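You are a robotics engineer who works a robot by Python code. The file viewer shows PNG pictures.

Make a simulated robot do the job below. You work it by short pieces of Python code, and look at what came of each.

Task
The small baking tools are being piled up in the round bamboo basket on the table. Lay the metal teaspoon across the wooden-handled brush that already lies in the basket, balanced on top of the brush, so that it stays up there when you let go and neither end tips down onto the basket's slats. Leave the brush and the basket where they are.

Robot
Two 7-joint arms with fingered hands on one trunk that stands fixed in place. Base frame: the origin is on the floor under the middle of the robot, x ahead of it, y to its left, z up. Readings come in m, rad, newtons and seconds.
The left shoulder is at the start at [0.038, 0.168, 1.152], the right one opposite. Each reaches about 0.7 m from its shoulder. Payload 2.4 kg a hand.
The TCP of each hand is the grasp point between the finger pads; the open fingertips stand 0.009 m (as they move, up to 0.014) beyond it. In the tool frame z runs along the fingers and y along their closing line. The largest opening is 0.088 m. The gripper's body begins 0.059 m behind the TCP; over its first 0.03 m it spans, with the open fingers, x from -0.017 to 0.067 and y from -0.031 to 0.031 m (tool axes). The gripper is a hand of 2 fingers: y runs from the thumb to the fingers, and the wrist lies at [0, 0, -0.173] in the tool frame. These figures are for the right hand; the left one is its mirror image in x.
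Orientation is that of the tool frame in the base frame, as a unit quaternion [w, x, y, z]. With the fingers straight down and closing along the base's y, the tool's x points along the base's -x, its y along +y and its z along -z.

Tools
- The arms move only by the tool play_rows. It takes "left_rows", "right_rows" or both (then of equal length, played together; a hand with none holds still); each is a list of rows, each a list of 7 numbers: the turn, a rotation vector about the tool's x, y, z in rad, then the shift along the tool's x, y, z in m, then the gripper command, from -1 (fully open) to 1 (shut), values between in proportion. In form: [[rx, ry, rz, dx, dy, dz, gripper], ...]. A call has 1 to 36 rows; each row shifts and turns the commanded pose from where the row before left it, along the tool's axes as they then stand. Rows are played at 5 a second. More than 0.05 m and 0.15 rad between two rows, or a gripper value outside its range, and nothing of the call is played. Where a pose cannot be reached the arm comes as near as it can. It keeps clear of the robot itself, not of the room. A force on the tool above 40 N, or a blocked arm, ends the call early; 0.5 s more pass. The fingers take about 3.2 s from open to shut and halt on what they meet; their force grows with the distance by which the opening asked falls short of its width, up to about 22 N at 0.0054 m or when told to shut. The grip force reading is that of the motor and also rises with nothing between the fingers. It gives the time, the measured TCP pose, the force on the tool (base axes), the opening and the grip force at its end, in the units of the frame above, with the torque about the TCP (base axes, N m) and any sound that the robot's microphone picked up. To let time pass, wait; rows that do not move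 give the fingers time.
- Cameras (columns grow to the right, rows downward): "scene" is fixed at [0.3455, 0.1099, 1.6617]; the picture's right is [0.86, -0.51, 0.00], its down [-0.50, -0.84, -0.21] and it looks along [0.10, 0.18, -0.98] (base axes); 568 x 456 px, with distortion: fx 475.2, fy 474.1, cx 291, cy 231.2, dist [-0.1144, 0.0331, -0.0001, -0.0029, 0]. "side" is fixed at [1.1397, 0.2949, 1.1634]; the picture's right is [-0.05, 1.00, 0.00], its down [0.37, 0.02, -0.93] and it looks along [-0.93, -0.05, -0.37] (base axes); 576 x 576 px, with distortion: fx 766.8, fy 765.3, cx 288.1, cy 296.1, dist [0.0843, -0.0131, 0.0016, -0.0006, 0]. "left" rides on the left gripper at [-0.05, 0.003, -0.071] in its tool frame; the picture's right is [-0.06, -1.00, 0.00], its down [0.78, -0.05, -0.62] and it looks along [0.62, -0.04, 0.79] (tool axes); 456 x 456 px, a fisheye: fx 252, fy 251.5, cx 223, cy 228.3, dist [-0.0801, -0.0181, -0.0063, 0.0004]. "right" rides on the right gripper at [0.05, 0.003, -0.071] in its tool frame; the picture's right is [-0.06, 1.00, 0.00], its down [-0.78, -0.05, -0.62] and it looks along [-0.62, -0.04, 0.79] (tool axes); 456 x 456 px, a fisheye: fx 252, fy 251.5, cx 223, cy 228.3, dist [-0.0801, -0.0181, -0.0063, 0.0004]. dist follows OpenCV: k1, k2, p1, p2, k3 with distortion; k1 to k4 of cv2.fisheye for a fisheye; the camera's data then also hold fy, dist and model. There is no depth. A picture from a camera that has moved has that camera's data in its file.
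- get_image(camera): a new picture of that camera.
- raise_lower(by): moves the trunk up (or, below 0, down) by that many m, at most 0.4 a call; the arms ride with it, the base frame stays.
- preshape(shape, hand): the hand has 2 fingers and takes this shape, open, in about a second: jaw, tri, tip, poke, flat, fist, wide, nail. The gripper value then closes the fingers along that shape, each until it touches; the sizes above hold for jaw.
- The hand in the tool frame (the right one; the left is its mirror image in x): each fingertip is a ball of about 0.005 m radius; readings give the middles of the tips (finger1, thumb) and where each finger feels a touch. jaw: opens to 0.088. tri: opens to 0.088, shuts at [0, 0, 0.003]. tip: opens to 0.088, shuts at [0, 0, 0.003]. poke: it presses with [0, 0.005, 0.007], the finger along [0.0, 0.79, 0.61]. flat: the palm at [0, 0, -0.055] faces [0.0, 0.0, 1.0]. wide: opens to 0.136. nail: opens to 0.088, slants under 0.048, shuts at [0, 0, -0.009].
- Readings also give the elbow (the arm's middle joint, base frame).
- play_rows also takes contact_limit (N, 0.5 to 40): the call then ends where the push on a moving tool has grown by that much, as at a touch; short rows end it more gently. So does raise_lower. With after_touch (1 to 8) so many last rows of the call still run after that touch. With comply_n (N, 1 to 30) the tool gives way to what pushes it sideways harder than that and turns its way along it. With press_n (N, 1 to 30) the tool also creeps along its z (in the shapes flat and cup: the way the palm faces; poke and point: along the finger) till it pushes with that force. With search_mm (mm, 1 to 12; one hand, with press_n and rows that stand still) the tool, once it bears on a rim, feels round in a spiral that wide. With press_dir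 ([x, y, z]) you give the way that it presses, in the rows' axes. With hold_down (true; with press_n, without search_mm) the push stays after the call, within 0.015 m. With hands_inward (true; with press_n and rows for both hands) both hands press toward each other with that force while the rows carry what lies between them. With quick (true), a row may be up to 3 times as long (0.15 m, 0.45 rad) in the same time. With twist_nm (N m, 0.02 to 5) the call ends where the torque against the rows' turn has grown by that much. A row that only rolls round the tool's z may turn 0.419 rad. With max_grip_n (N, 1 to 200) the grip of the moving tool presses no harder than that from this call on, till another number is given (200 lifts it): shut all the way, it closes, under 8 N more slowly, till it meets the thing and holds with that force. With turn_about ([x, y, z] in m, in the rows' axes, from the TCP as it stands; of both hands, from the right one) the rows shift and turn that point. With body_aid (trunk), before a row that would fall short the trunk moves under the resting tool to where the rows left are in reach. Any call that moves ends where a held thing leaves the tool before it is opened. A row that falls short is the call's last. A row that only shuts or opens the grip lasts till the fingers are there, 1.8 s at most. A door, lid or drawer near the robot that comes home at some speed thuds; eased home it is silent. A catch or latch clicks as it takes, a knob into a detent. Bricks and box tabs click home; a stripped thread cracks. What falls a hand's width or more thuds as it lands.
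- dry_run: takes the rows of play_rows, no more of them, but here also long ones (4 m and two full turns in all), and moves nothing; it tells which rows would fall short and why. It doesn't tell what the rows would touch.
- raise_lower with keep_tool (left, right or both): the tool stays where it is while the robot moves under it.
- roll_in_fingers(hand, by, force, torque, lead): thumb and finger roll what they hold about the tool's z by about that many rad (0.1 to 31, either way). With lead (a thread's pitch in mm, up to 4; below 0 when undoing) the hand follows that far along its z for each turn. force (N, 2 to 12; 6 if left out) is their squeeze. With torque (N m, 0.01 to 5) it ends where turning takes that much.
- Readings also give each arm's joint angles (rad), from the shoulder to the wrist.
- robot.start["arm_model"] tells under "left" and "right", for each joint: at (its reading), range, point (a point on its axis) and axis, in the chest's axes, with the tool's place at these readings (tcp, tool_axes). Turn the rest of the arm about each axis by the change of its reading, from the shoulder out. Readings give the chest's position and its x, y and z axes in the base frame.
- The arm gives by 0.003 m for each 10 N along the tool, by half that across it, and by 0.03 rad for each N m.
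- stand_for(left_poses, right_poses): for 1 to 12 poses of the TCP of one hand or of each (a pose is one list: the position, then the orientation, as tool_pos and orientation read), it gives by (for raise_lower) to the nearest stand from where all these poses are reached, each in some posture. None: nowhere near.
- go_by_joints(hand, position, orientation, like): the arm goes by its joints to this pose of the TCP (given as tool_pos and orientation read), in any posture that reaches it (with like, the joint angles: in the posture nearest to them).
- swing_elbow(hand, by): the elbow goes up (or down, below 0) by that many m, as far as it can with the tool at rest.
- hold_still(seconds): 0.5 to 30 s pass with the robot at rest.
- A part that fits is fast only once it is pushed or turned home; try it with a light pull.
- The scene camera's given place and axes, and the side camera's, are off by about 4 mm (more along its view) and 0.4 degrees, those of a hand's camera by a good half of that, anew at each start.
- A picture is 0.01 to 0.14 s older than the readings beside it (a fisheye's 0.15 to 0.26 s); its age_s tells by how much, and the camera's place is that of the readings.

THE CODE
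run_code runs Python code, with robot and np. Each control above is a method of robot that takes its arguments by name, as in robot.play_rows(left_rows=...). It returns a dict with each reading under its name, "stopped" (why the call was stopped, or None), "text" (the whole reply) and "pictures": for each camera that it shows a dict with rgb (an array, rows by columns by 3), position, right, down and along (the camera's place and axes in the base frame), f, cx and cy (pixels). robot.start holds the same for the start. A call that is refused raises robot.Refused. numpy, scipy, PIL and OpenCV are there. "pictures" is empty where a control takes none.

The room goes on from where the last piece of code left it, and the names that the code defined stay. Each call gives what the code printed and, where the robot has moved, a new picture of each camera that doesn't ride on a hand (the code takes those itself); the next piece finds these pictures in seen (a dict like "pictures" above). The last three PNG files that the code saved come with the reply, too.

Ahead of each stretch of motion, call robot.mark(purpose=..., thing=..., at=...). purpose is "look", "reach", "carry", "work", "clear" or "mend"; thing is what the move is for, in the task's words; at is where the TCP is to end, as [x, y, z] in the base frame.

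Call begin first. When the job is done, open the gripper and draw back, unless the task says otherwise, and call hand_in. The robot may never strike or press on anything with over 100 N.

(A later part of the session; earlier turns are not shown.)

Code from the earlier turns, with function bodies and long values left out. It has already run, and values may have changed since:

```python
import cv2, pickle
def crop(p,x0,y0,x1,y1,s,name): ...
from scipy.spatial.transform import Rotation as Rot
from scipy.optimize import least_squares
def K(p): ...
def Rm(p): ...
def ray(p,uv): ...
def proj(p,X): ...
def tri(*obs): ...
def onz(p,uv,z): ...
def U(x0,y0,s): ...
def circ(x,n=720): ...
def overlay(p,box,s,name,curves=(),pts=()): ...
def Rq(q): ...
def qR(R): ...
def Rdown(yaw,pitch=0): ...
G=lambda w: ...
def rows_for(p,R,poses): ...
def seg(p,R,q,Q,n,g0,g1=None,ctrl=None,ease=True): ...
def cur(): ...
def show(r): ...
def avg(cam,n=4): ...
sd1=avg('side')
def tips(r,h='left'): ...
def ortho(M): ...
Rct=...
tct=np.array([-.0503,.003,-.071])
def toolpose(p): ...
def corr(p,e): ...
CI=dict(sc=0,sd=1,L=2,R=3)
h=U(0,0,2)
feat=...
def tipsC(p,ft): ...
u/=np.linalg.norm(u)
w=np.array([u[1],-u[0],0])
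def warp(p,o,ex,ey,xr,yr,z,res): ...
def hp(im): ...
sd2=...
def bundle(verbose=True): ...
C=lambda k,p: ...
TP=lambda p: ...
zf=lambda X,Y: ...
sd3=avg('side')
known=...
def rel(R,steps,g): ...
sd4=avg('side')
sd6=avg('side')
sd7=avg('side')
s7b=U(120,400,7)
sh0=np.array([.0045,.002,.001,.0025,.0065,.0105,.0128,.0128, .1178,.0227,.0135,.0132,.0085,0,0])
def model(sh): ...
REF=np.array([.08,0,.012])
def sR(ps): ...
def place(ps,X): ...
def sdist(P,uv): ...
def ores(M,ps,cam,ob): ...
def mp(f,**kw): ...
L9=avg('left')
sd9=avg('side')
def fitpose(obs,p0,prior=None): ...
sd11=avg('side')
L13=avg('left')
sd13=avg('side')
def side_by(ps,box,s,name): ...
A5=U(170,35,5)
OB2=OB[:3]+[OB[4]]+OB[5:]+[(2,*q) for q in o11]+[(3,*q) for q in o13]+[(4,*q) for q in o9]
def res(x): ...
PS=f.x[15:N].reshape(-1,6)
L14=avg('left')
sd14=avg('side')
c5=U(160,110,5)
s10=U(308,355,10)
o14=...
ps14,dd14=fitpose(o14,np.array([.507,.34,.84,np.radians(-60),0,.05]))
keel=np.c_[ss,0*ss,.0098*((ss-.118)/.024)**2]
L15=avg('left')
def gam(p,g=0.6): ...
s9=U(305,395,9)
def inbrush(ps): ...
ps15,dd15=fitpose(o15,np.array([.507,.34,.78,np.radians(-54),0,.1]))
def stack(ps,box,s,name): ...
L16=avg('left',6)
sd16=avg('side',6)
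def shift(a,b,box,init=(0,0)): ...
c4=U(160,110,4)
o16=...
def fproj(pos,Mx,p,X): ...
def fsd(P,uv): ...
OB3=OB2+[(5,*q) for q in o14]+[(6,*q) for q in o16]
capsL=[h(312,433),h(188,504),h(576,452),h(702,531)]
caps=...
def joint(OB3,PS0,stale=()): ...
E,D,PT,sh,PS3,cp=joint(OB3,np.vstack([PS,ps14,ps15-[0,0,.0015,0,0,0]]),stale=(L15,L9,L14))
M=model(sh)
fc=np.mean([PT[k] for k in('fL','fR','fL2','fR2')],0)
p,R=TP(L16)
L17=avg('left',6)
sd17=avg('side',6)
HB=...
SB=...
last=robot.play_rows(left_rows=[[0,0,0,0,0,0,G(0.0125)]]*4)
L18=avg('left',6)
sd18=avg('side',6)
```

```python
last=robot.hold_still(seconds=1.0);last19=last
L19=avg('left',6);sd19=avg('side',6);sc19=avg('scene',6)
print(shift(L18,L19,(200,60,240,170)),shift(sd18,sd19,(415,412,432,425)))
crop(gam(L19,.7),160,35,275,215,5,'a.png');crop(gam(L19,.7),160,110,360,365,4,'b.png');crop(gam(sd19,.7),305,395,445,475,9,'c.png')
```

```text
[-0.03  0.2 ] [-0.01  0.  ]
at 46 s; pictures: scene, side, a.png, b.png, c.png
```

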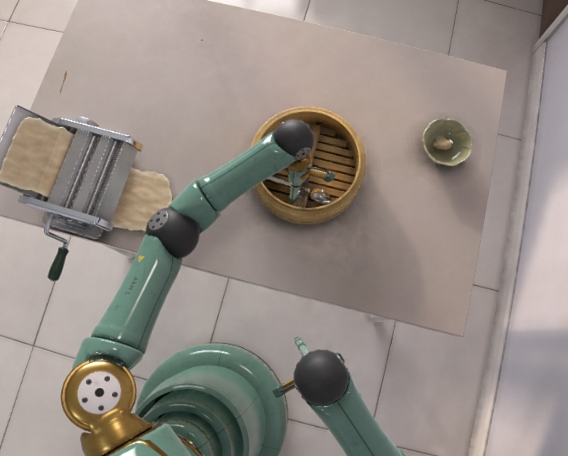

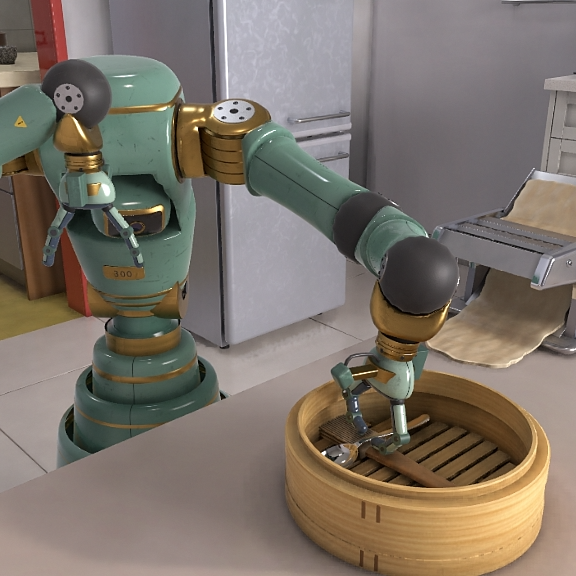

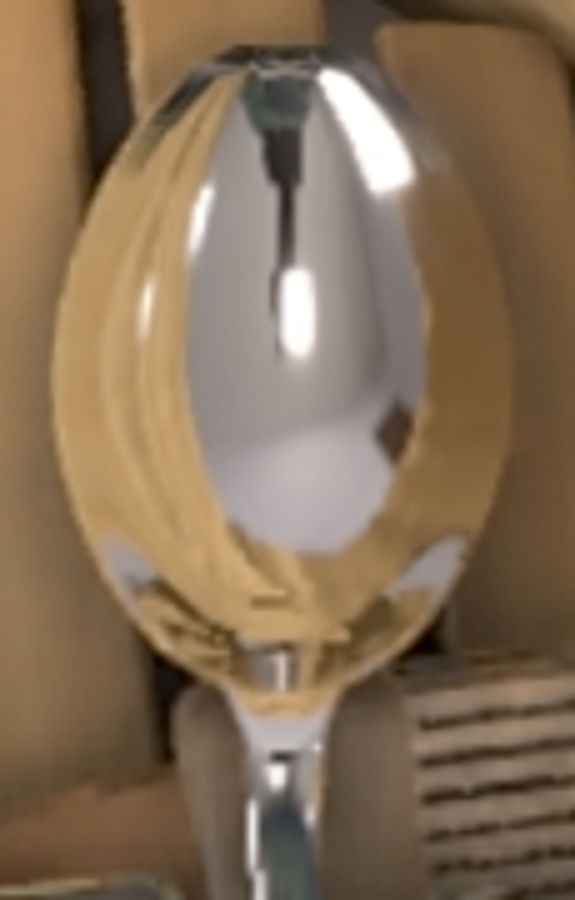

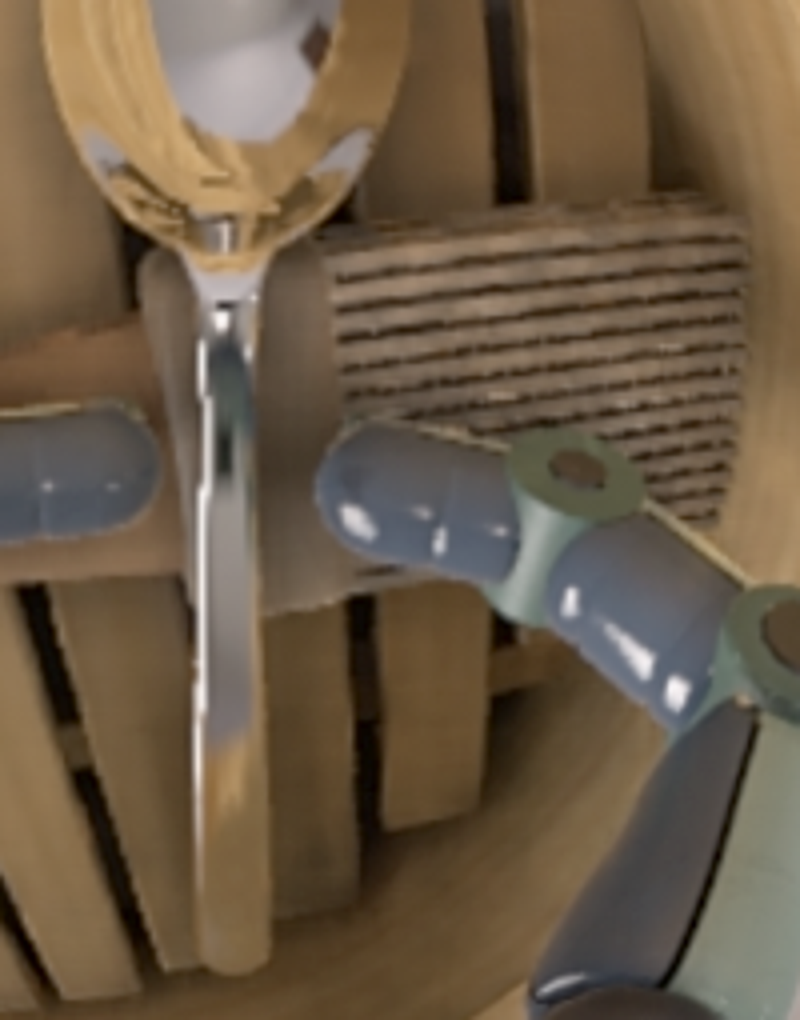

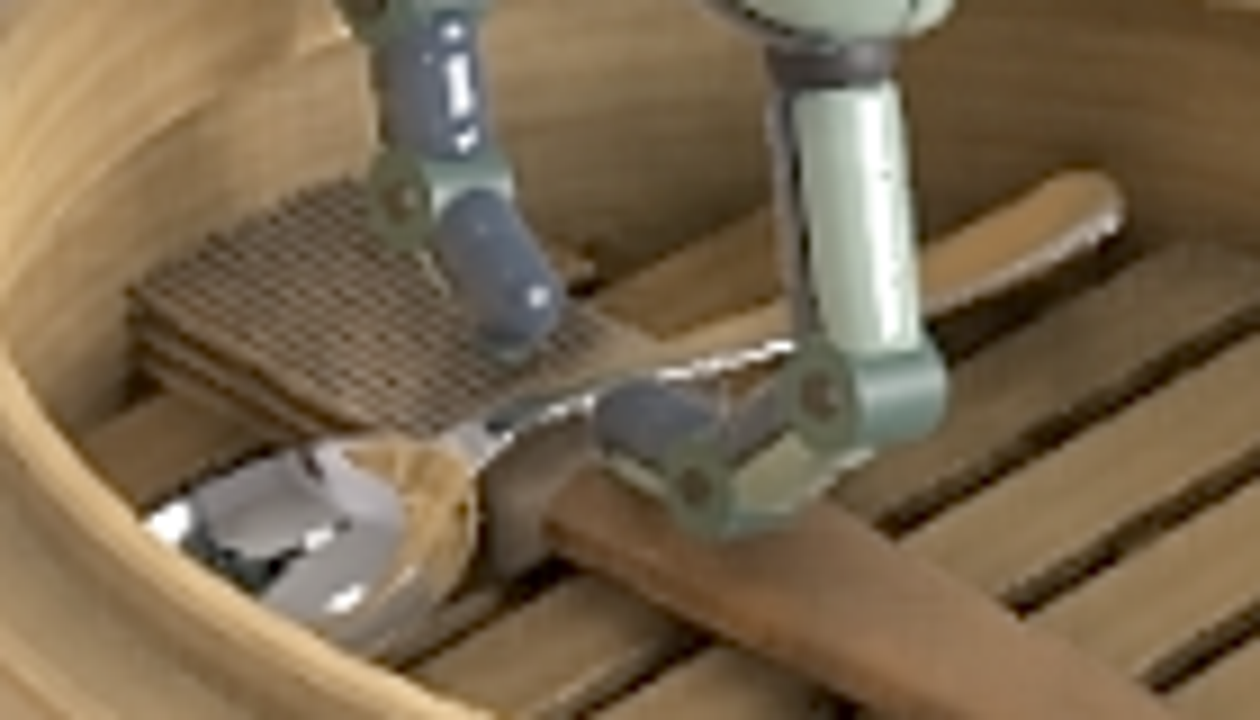

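```python
A6=U(160,35,5)
o19=[('L',L19,{**mp(A6,rim=[(235,46),(330,46),(175,90),(120,155),(78,235),(54,330),(54,420),(78,515),(118,600),(170,660),(390,80),(445,145),(488,230),(512,320),(512,410),(492,505),(455,590),(400,652)],neck=[(283,700)],cl=[(285,780),(285,870)]),**mp(c4,cl=[(229,520),(230,620),(230,720),(231,820),(234,920)],end=[(237,976)])}),
('sd',sd19,mp(s9,rim=[(148,515),(200,482),(270,452),(340,437),(400,435),(474,500),(462,550),(410,595),(345,622)],cl=[(500,425),(580,392),(700,352),(780,328),(950,270),(1030,230),(1080,205)],end=[(1118,186)]))]
feat['fR'].append(('L',L19,c4(144,262)));feat['bR'].append(('L',L19,c4(746,216)));feat['bL'].append(('L',L19,c4(718,521)));feat['s3'].append(('L',L19,c4(384,830)));feat['fR2'].append(('L',L19,c4(326,238)))
E,D,PT,sh,PS3,cp=joint(OB3+[(7,*q) for q in o19],np.vstack([PS3,PS3[6]+np.r_[w*.003+[0,0,-.002],.03,-.1,-.3]]),stale=(L15,L9,L14))
M=model(sh);fc=np.mean([PT[k] for k in('fL','fR','fL2','fR2')],0)
print((sh*1000).round(1));print('fc',fc,[PT[k].round(4) for k in('s1','s2','s3','bL','bR')])
for ps in PS3[5:]: print(ps[:3].round(4),np.degrees(ps[3:]).round(1))
inbrush(PS3[6]);inbrush(PS3[7]);print(TP(L19)[0])
overlay(gam(C('sd',sd19),.7),(305,395,445,475),9,'b.png',[place(PS3[7],M['rim']),place(PS3[7],M['cl']),place(PS3[7],keel)])
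crop(gam(sc19,.7),270,160,345,220,13,'a.png')
```

```text
rms 0.7763726636309087 151.48424284102072
[  1.9   1.8   1.    2.5   6.5  10.3  13.2  12.  117.5  22.6  14.2  11.7
  10.3 -10.7  -2.3]
fc [0.50864919 0.33811679 0.76890595] [array([0.5708, 0.281 , 0.7506]), array([0.5914, 0.2862, 0.7538]), array([0.4513, 0.377 , 0.7574]), array([0.461 , 0.3159, 0.7693]), array([0.4844, 0.2916, 0.7682])]
[0.5062 0.3397 0.8396] [-59.3  -0.    8.6]
[0.5087 0.3388 0.7757] [-53.3   1.2   9.1]
[0.5127 0.3375 0.7741] [-52.1  -5.3  -7.8]
ref [-0.5  0.5  6.8]
neck [14.3 -1.4  6.8]
h61 [-19.1   3.7   2.1]
low [-62.4  10.7  -6.4]
bowl [37.7 -2.7 -4.3]
ref [3.3 2.4 5.2]
neck [18.   0.7  3.5]
h61 [-16.    4.    2.7]
low [-60.3   7.9  -0.8]
bowl [ 39.6  -3.3 -10.1]
[0.51127272 0.33651846 0.76894691]
at 46 s; pictures: b.png, a.png
```

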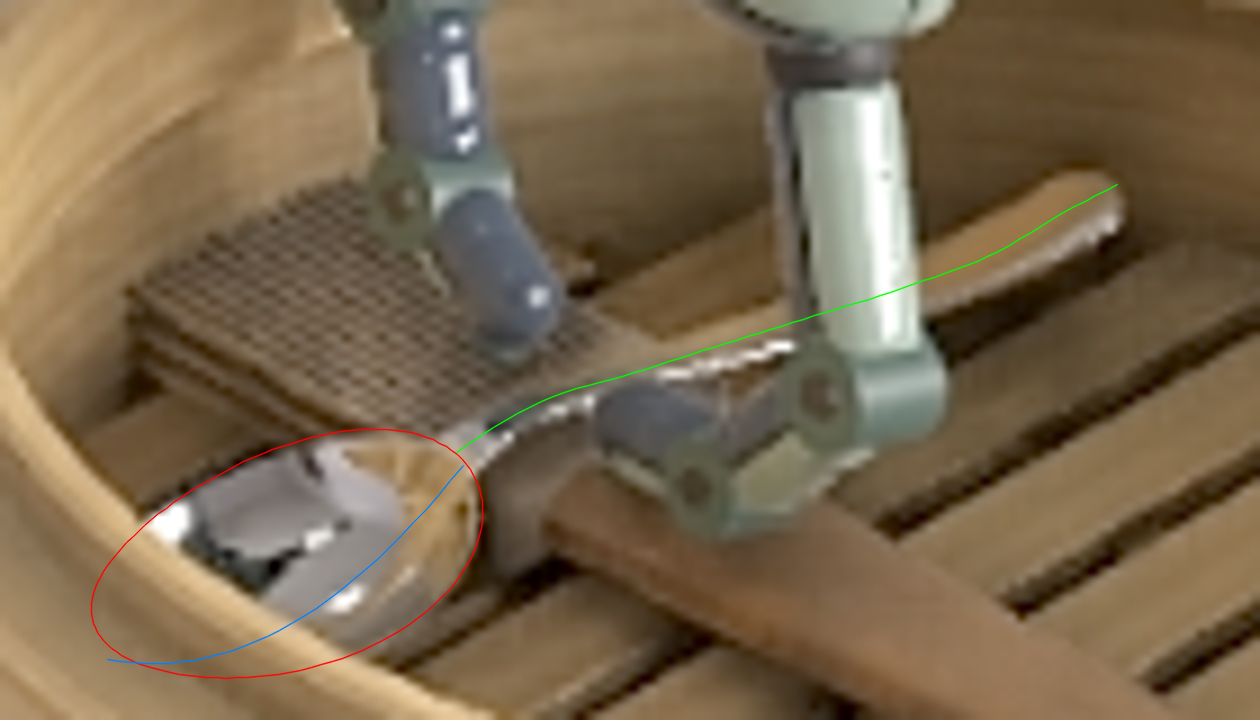

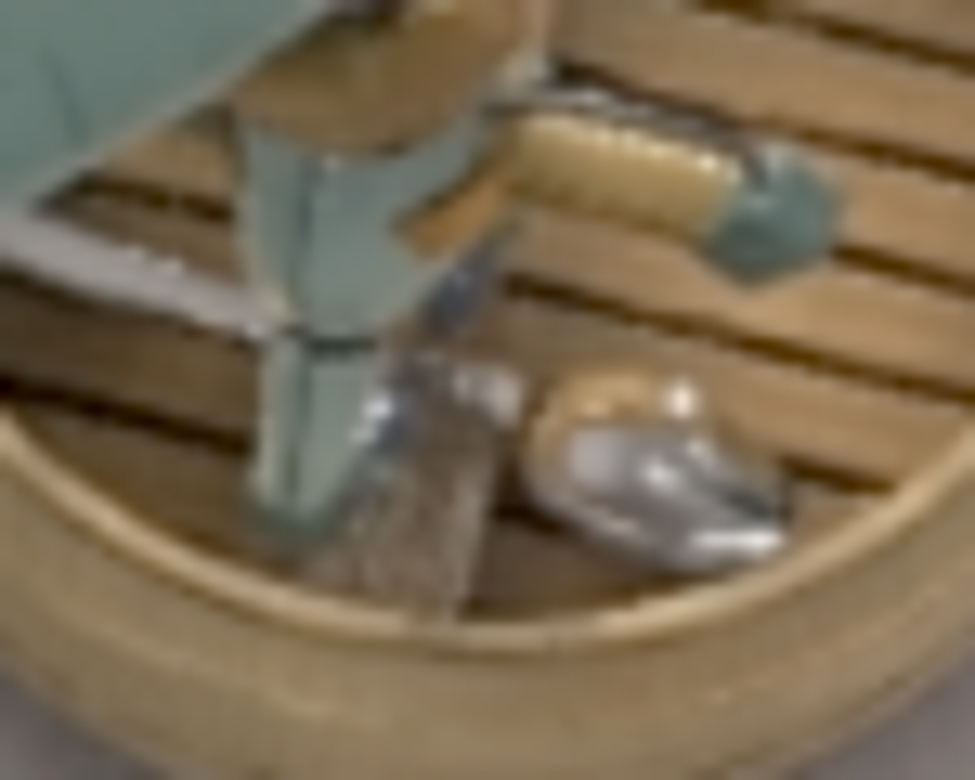

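```python
sdA=dict(sd1);sdA['rgb']=np.mean([q['rgb'].astype(float) for q in(sd1,sd2,sd3,sd4,sd6,sd7,sd9,sd11,sd13)],0).round().astype(np.uint8)
B=lambda a,b,c:fc+w*a/1000+u*b/1000+np.array([0,0,c/1000])
def rr(hw,z0,z1,r,uu):
    o=[]
    for cx,cz,a0_ in((hw-r,z1-r,0),(-hw+r,z1-r,90),(-hw+r,z0+r,180),(hw-r,z0+r,270)):
        o+=[B(cx+r*np.cos(t),uu,cz+r*np.sin(t)) for t in np.radians(np.linspace(a0_,a0_+90,7))]
    return o+o[:1]
overlay(C('sd',sdA),(345,425,415,475),16,'a.png',[rr(17.5,-11.3,.7,3,6.5),rr(17.5,-11.3,.7,3,-6.5),rr(11.5,-9,-1.7,2.5,6.5),rr(10,-9.3,-2,2.5,30)])
crop(sdA,345,425,415,475,16,'b.png')
```

```text
at 46 s; pictures: a.png, b.png
```

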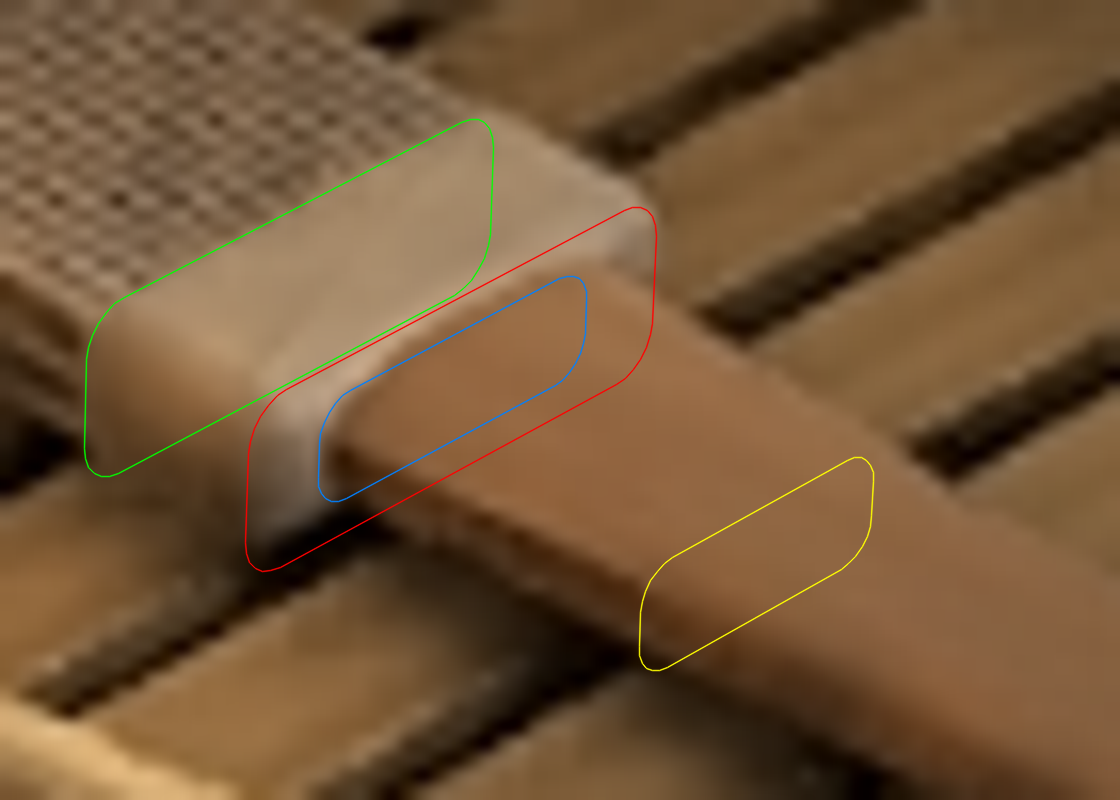

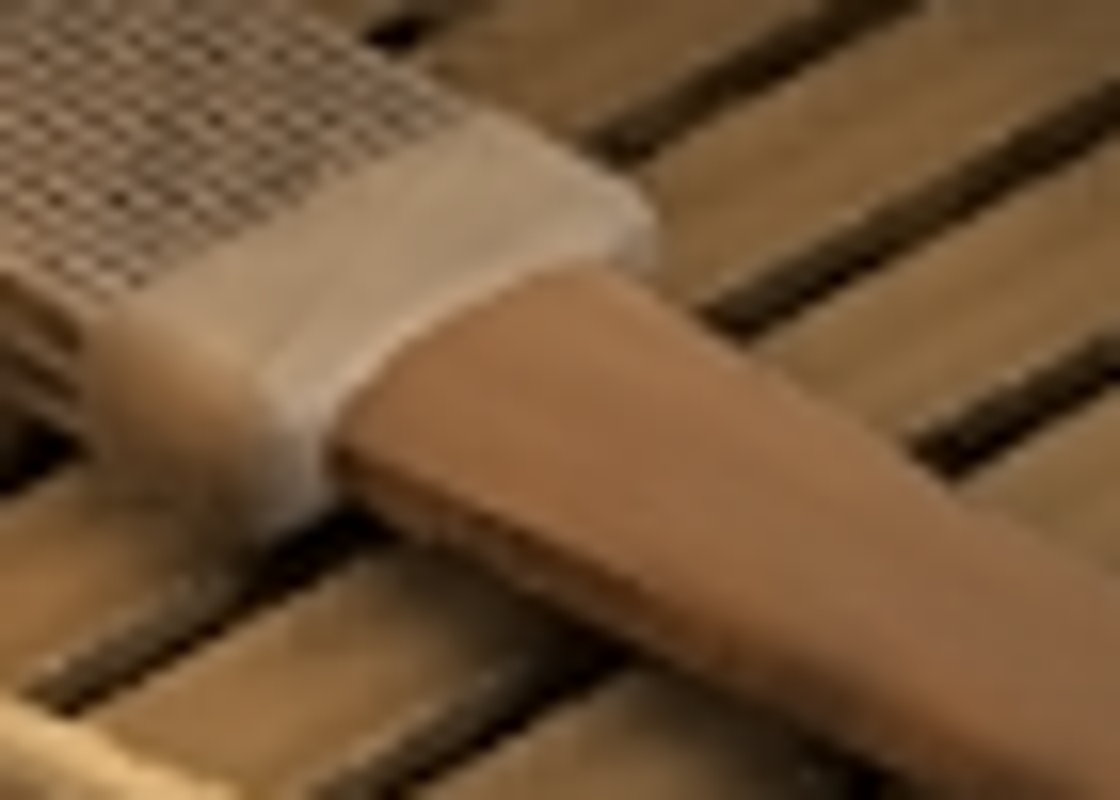

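```python
def Rhand(yaw,lean,roll): return Rot.from_euler('z',yaw,degrees=True)*Rot.from_euler('x',roll,degrees=True)*Rot.from_euler('y',180+lean,degrees=True)
def bf(X): q=np.array(X)-fc;return (1000*np.array([q@w,q@u,q[2]])).round(1)
p,R=TP(L19)
Rg=Rhand(-52.6,-6,1.0)
sp=place(PS3[7],np.array([.083,0,.013]));sp[2]=fc[2]+0.0092
tg=sp-Rg.apply([0.001,-0.001,-0.0092]);print(bf(p),bf(tg),bf(sp))
path=seg(p,R,tg,Rg,4,G(0.0075))
robot.mark(purpose='mend',thing='metal teaspoon',at=[float(v) for v in tg])
last=robot.play_rows(left_rows=rows_for(p,R,path)+[[0,0,0,0,0,0,G(0.0075)]]*2);show(last);last20=last
L20=avg('left',4);sd20=avg('side',4);print(bf(toolpose(L20)[0]))
crop(gam(L20,.7),160,110,360,365,4,'a.png')
stack([gam(sd19,.7),gam(sd20,.7)],(305,405,445,470),8,'b.png')
```

```text
[3.  0.8 0. ] [8.5 3.1 0.2] [6.4 2.2 9.2]
stopped None
time_s 47.1
left_tool_pos [0.5178, 0.3338, 0.7682]
left_orientation [0.05, 0.442, 0.895, -0.015]
left_contact_force [-0.5, -0.1, 0.5]
left_mean force [-0.3, -0.03, -0.01]
left_torque [-0.01, 0.01, -0.03]
left_gripper_width 0.0069
left_grip_force 0.1
left_shape nail
left_fingertips [[0.0002, 0.0092, -0.009], [-0.0004, -0.009, -0.0094]]
left_joint angles [1.299, 0.822, -0.812, 1.124, 1.168, -1.702, 0.794]
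left_elbow [0.2542, 0.351, 0.8994]
left joints allow a turn about the tool's z of [3.84, -2.269]
chest position [0.0502, 0.0016, 0.9752]
[ 8.3  3.2 -0.8]
at 47 s; pictures: scene, side, a.png, b.png
```

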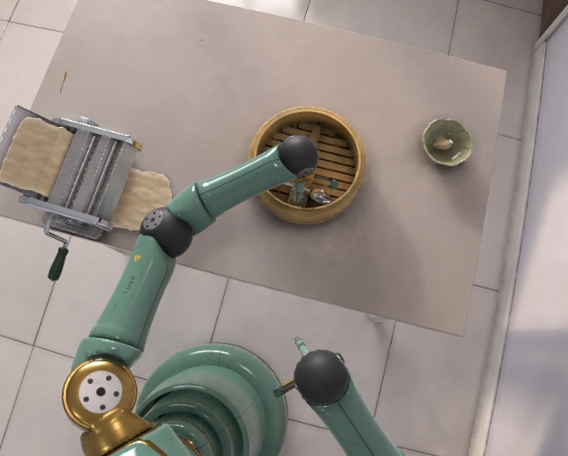

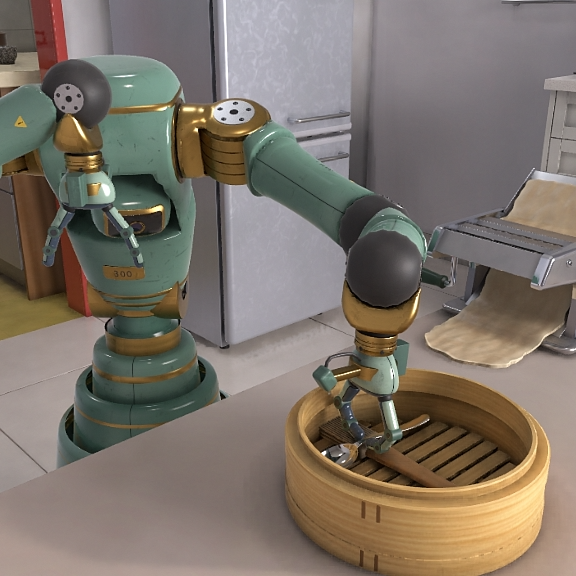

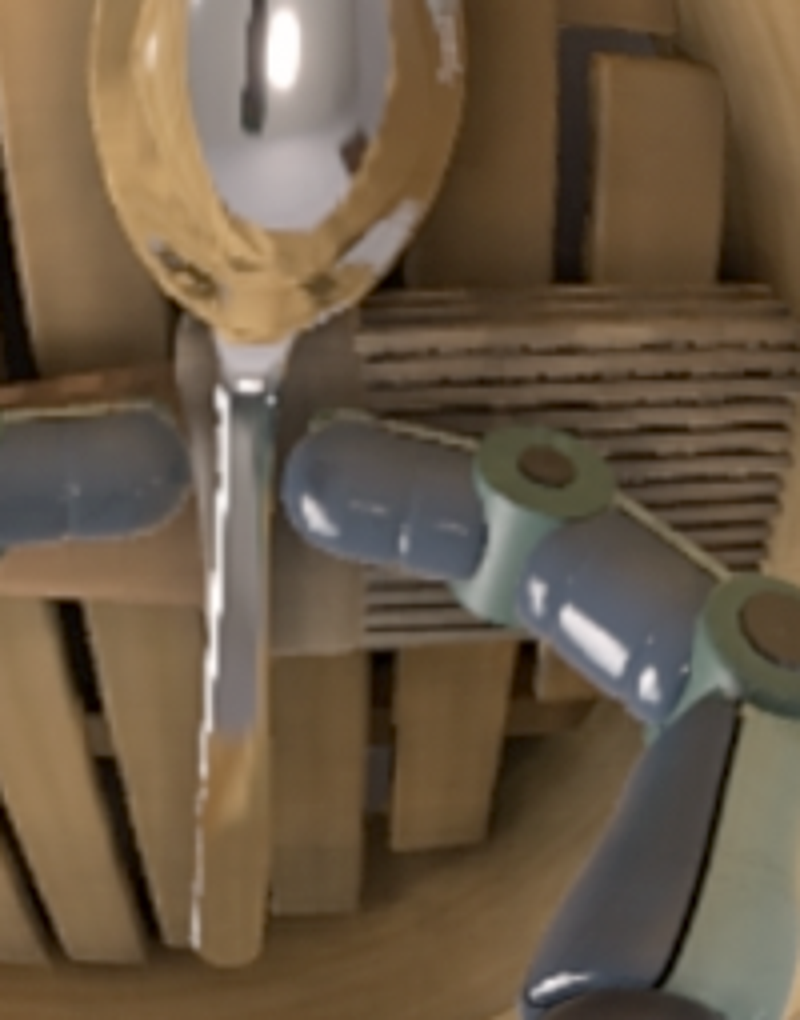

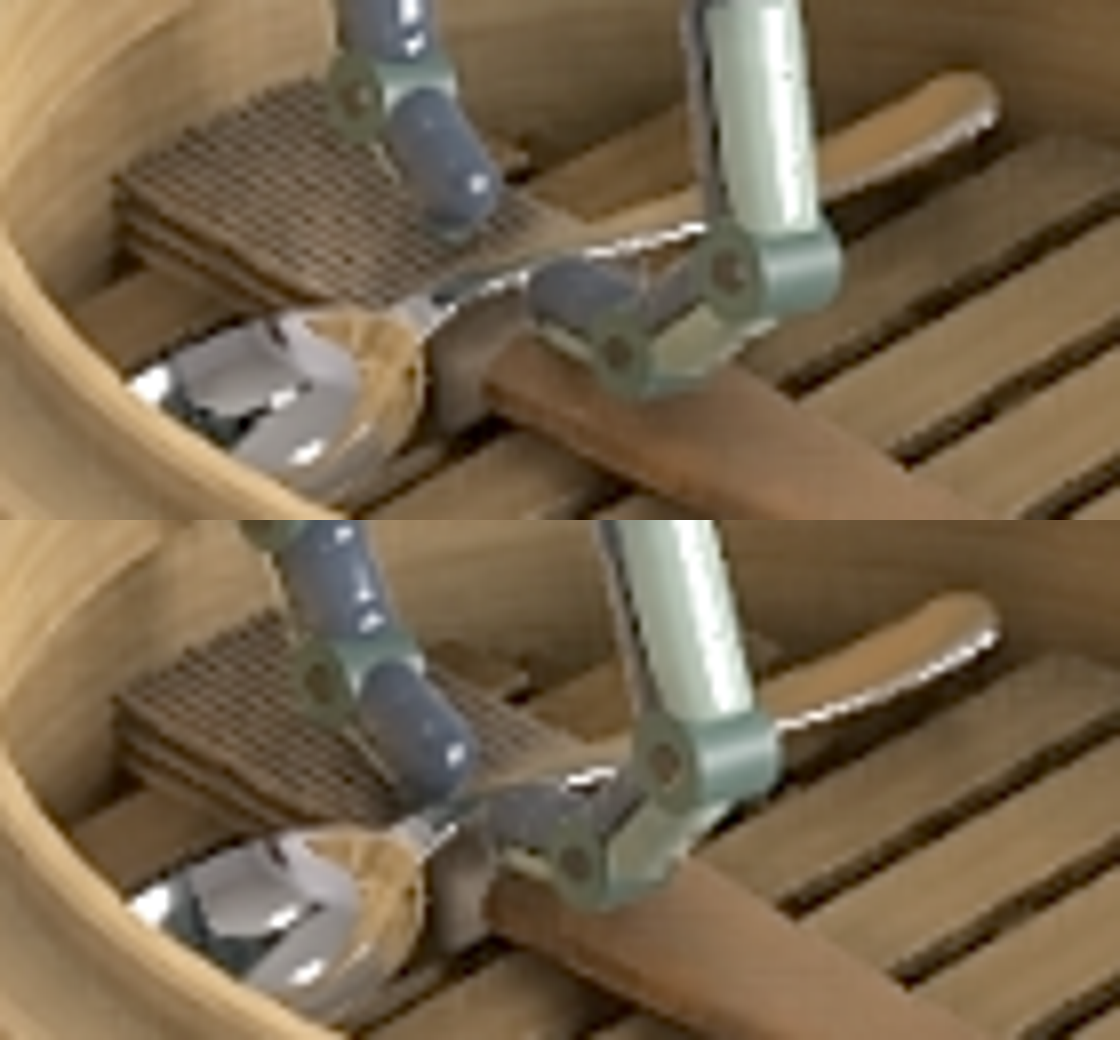

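```python
robot.mark(purpose='mend',thing='metal teaspoon',at=[0.517,0.334,0.7665])
last=robot.play_rows(left_rows=rel(Rg,[[0,0,-.0005]]*8,G(0.0075)),contact_limit=0.7);show(last);last21=last
L21=avg('left',4);sd21=avg('side',4);print(bf(toolpose(L21)[0]))
for nme,bx in dict(body=(368,355,400,392),hend=(415,412,432,425),bowl=(325,447,352,463),bristles=(318,420,338,432)).items(): print('side',nme,shift(sd20,sd21,bx))
side_by([gam(L20,.7),gam(L21,.7)],(160,110,300,365),4,'a.png')
stack([gam(sd20,.7),gam(sd21,.7)],(305,405,445,470),8,'b.png')
```

```text
stopped stopped in row 5 (left hand): the force on the tool changed by as much as was asked; the commanded pose now lies on the row's line, as far along as the tool got
time_s 48.6
left_tool_pos [0.5178, 0.3332, 0.7662]
left_orientation [0.05, 0.443, 0.895, -0.016]
left_contact_force [0.8, 0.4, 1.1]
left_torque [-0.02, -0.01, -0.01]
left_gripper_width 0.008
left_grip_force 0.1
left_shape nail
left_fingertips [[0.0002, 0.0092, -0.009], [-0.0004, -0.009, -0.0094]]
left_touch [None, [0.0029, -0.0067, -0.004]]
left_joint angles [1.297, 0.82, -0.812, 1.119, 1.166, -1.698, 0.792]
left_elbow [0.2542, 0.351, 0.8994]
left joints allow a turn about the tool's z of [3.84, -2.269]
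chest position [0.0502, 0.0016, 0.9752]
[10.6  3.8 -1.1]
side body [-0.13  1.69]
side hend [ 0.02 -0.01]
side bowl [-0.   -0.04]
side bristles [0.01 0.05]
at 49 s; pictures: scene, side, a.png, b.png
```

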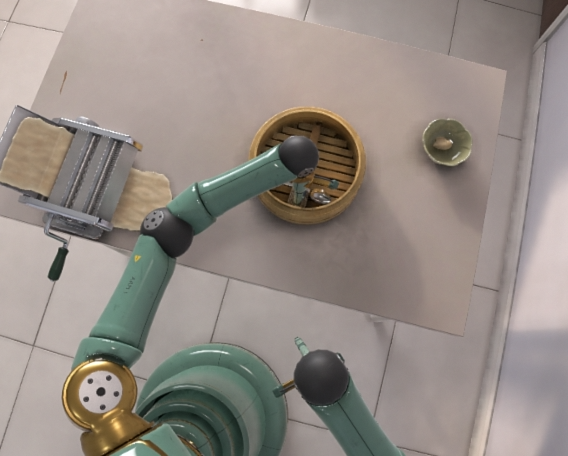

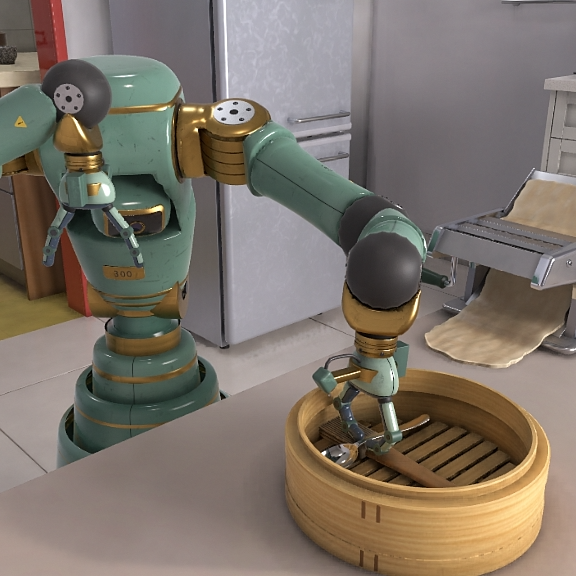

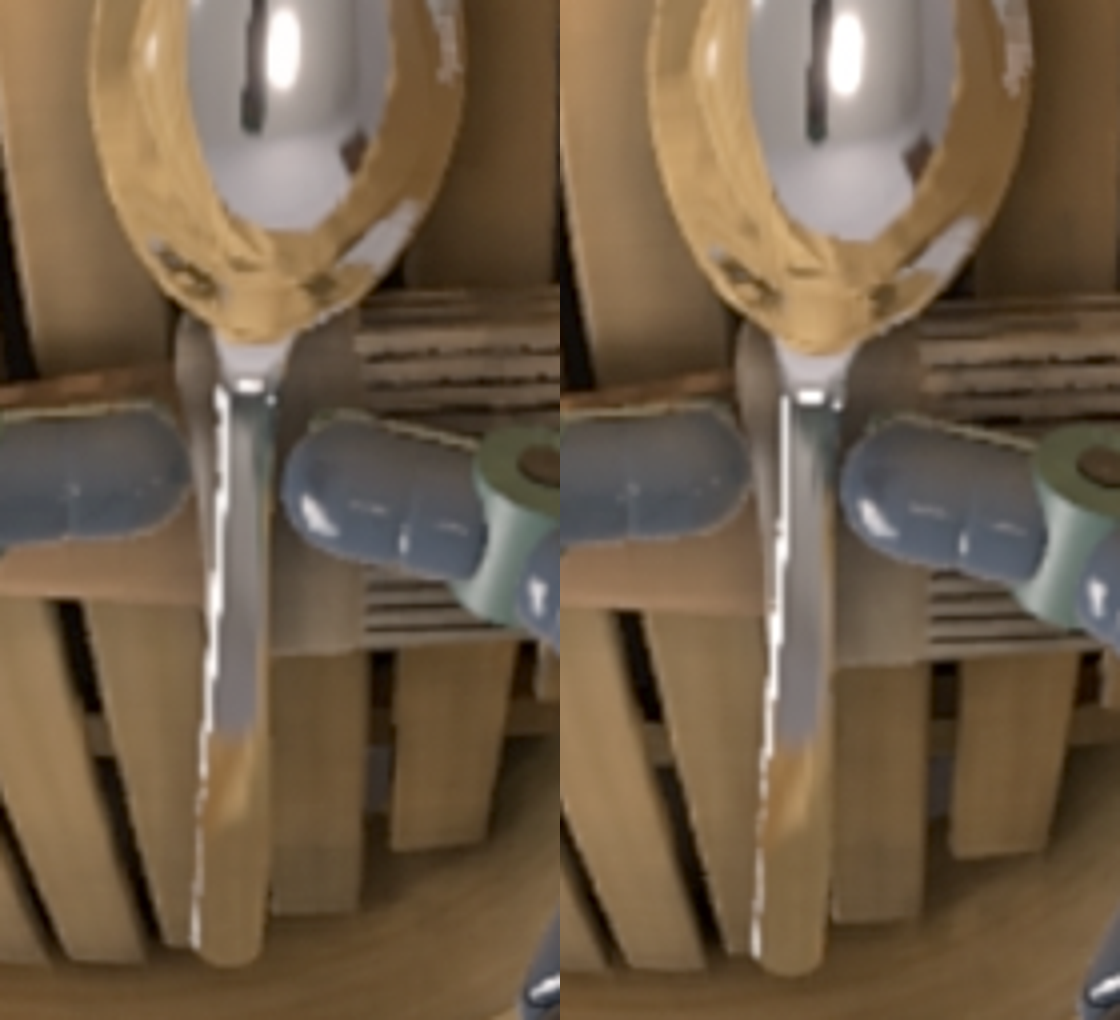

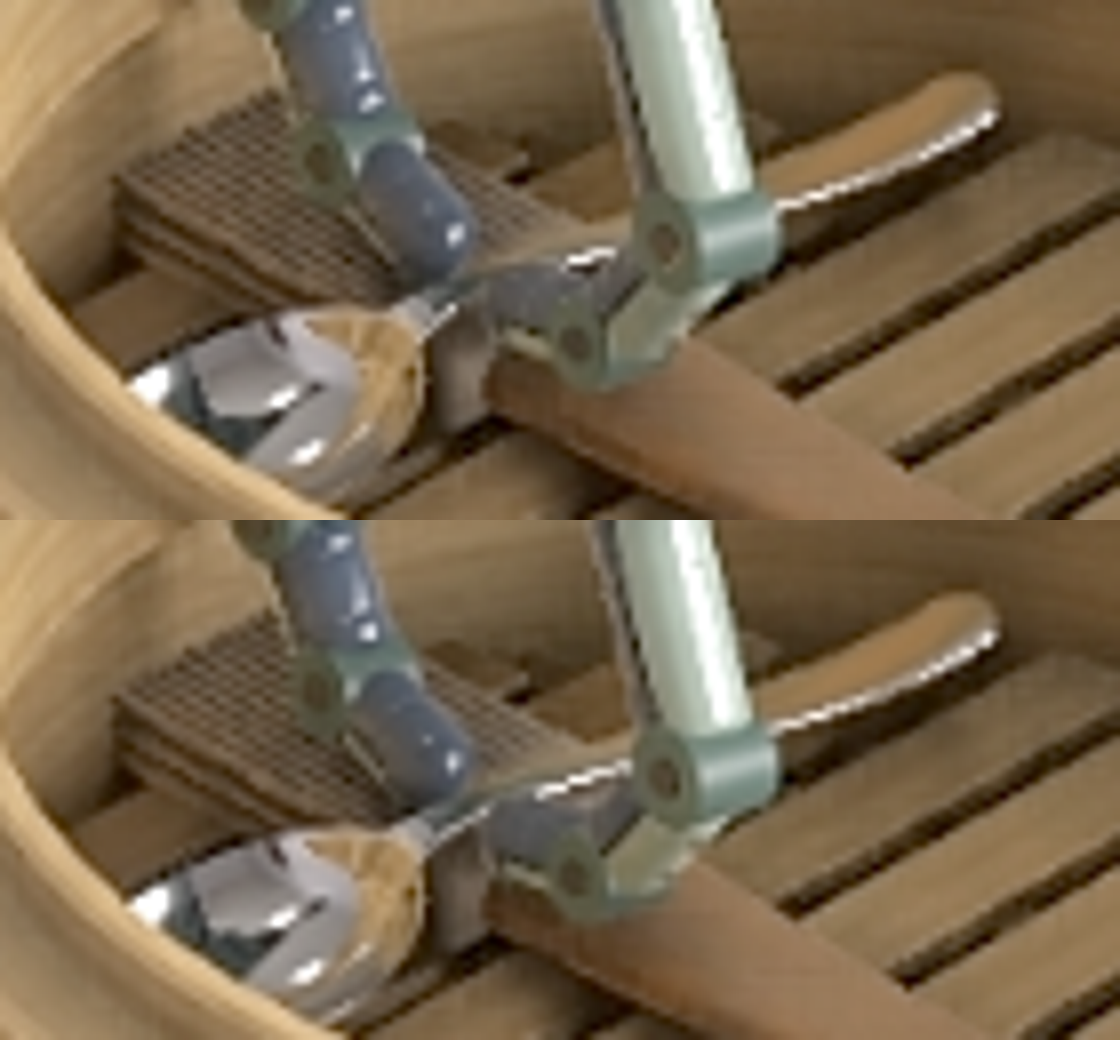

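```python
robot.mark(purpose='mend',thing='metal teaspoon',at=[0.517,0.334,0.7665])
last=robot.play_rows(left_rows=rel(Rg,[[0,0,.0002],[0,0,0],[0,0,0]],1),max_grip_n=6);show(last);last22=last
L22=avg('left',4);sd22=avg('side',4);print(bf(toolpose(L22)[0]))
for nme,bx in dict(body=(368,355,400,392),hend=(415,412,432,425),bowl=(325,447,352,463),bristles=(318,420,338,432)).items(): print('side',nme,shift(sd21,sd22,bx))
side_by([gam(L21,.7),gam(L22,.7)],(160,35,350,365),3,'a.png')
stack([gam(sd21,.7),gam(sd22,.7)],(305,405,445,470),8,'b.png')
```

```text
stopped None
time_s 49.8
left_tool_pos [0.5177, 0.3331, 0.7669]
left_orientation [0.05, 0.443, 0.895, -0.016]
left_contact_force [0.2, 0.7, 1.2]
left_mean force [0.06, -0.56, 1.22]
left_torque [0.04, 0.02, 0.01]
left_gripper_width 0.0018
left_grip_force 5.8
left_shape nail
left_fingertips [[-0.0001, 0.0048, -0.0088], [0.0003, -0.0062, -0.0102]]
left_touch [[-0.0005, 0.0028, -0.0041], [0.0002, -0.0027, -0.0053]]
left_joint angles [1.3, 0.82, -0.812, 1.117, 1.166, -1.7, 0.789]
left_elbow [0.255, 0.3508, 0.9007]
left joints allow a turn about the tool's z of [3.84, -2.269]
chest position [0.0501, 0.0015, 0.9752]
[ 8.5  3.7 -0.7]
side body [ 0.74 -1.04]
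side hend [ 0.35 -0.46]
side bowl [0.86 0.8 ]
side bristles [ 0.   -0.04]
at 50 s; pictures: scene, side, a.png, b.png
```

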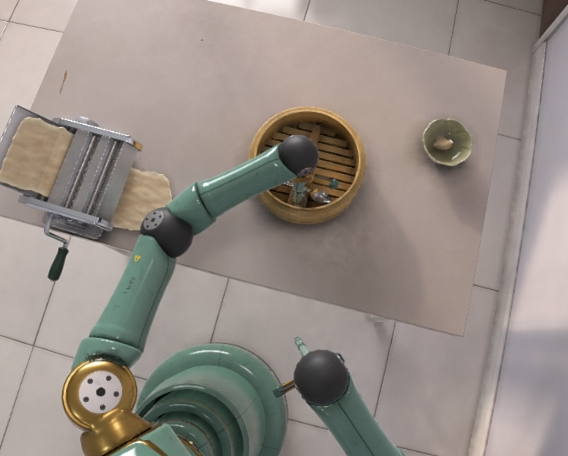

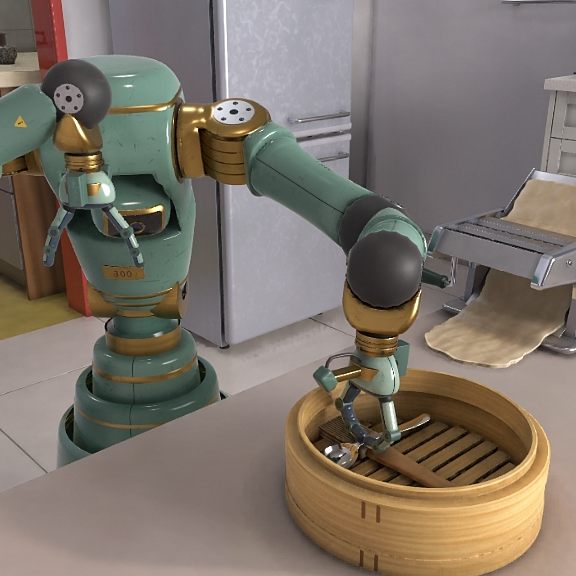

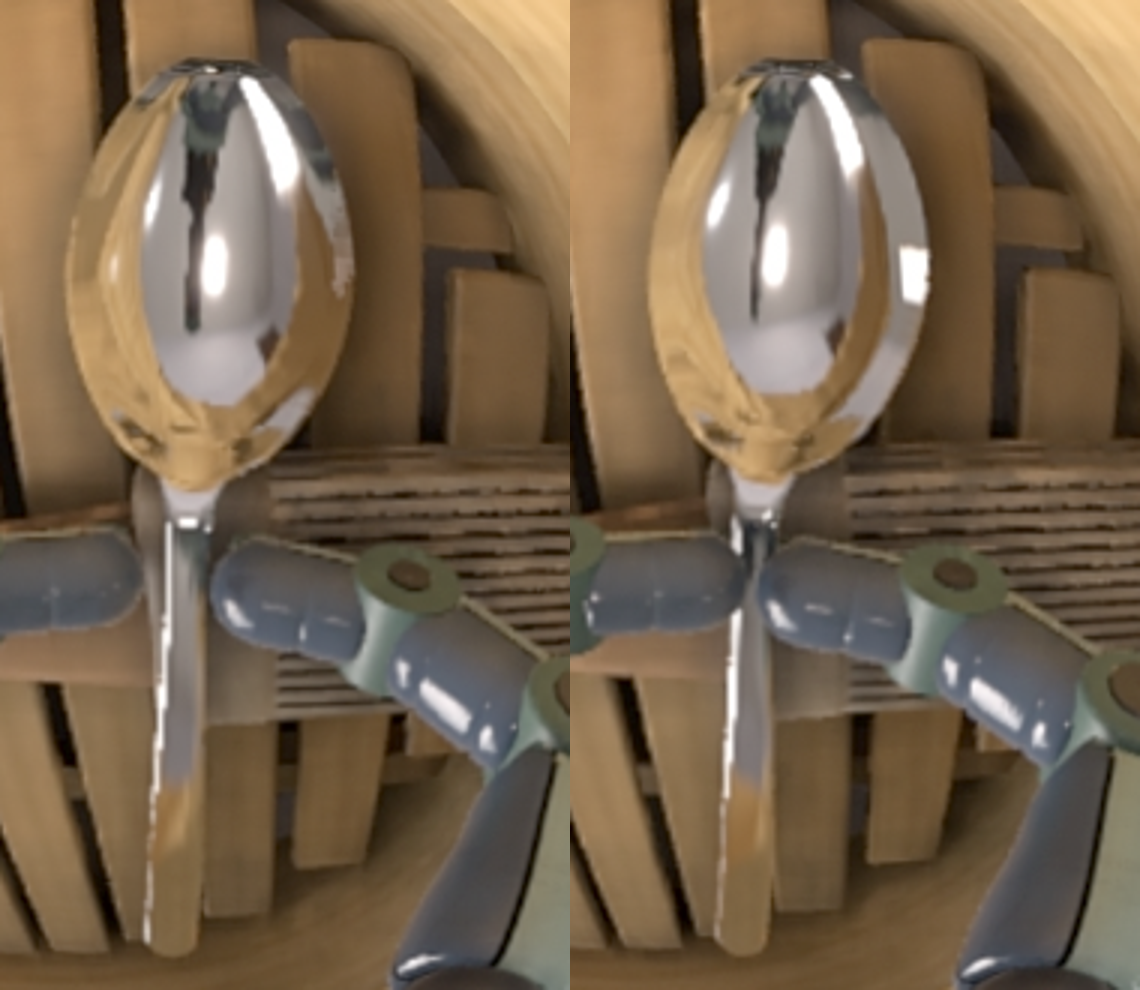

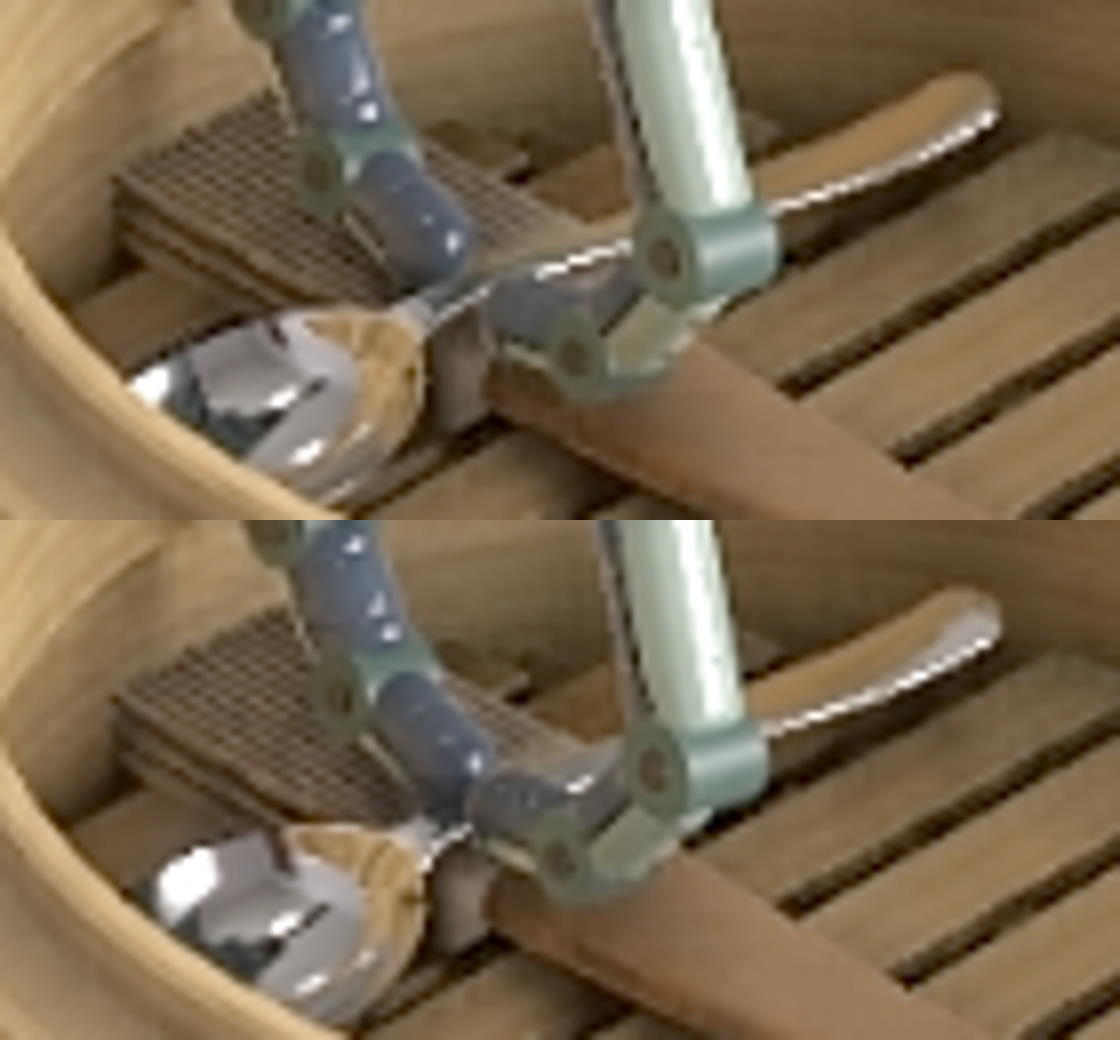

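```python
p=B(8.8,3.2,-2.0);R=Rg
nk=B(18.2,1.2,3.5);nt=R.inv().apply(nk-p)
sm=lambda t:(lambda x:x*x*(3-2*x))(np.clip(t,0,1))
path=[]
for i in range(1,9):
    t=i/8;Q=Rhand(-52.6-19.4*sm(t*1.1),-6-3.5*sm((t-.35)/.65),1+5*sm(t))
    q=B(18.2,1.2-1.5*sm(t),3.5+0.3*t+0.9*np.sin(np.pi*t)**.5);path.append((q-Q.apply(nt),Q,1))
Rs=Q;print(bf(path[-1][0]))
robot.mark(purpose='mend',thing='metal teaspoon',at=[float(v) for v in path[-1][0]])
last=robot.play_rows(left_rows=rows_for(p,R,path)+[[0,0,0,0,0,0,1]]*2);show(last);last23=last
L23=avg('left',6);sd23=avg('side',6);print(bf(toolpose(L23)[0]))
print(shift(sd21,sd23,(395,460,430,480)))
crop(gam(L23,.7),170,40,285,220,5,'a.png');crop(gam(L23,.7),160,110,360,365,4,'b.png');crop(gam(sd23,.7),305,395,450,475,9,'c.png')
```

```text
[10.6  5.  -2.2]
stopped None
time_s 51.9
left_tool_pos [0.5191, 0.3335, 0.7664]
left_orientation [0.094, 0.586, 0.805, -0.006]
left_contact_force [-0.4, 0.7, -0.6]
left_mean force [-0.34, 0.1, 0.12]
left_torque [0.03, -0.03, 0.0]
left_gripper_width 0.0012
left_grip_force 6.1
left_shape nail
left_fingertips [[0.0, 0.0053, -0.0077], [0.0002, -0.0059, -0.0088]]
left_touch [[-0.0006, 0.0016, -0.0049], [-0.0007, -0.003, -0.006]]
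left_joint angles [1.262, 0.864, -0.791, 1.171, 1.216, -1.623, 0.457]
left_elbow [0.2422, 0.3605, 0.8994]
left joints allow a turn about the tool's z of [3.491, -2.618]
chest position [0.0501, 0.0017, 0.9752]
[11.1  4.7 -0.1]
[ 0.07 -0.01]
at 52 s; pictures: scene, side, a.png, b.png, c.png
```

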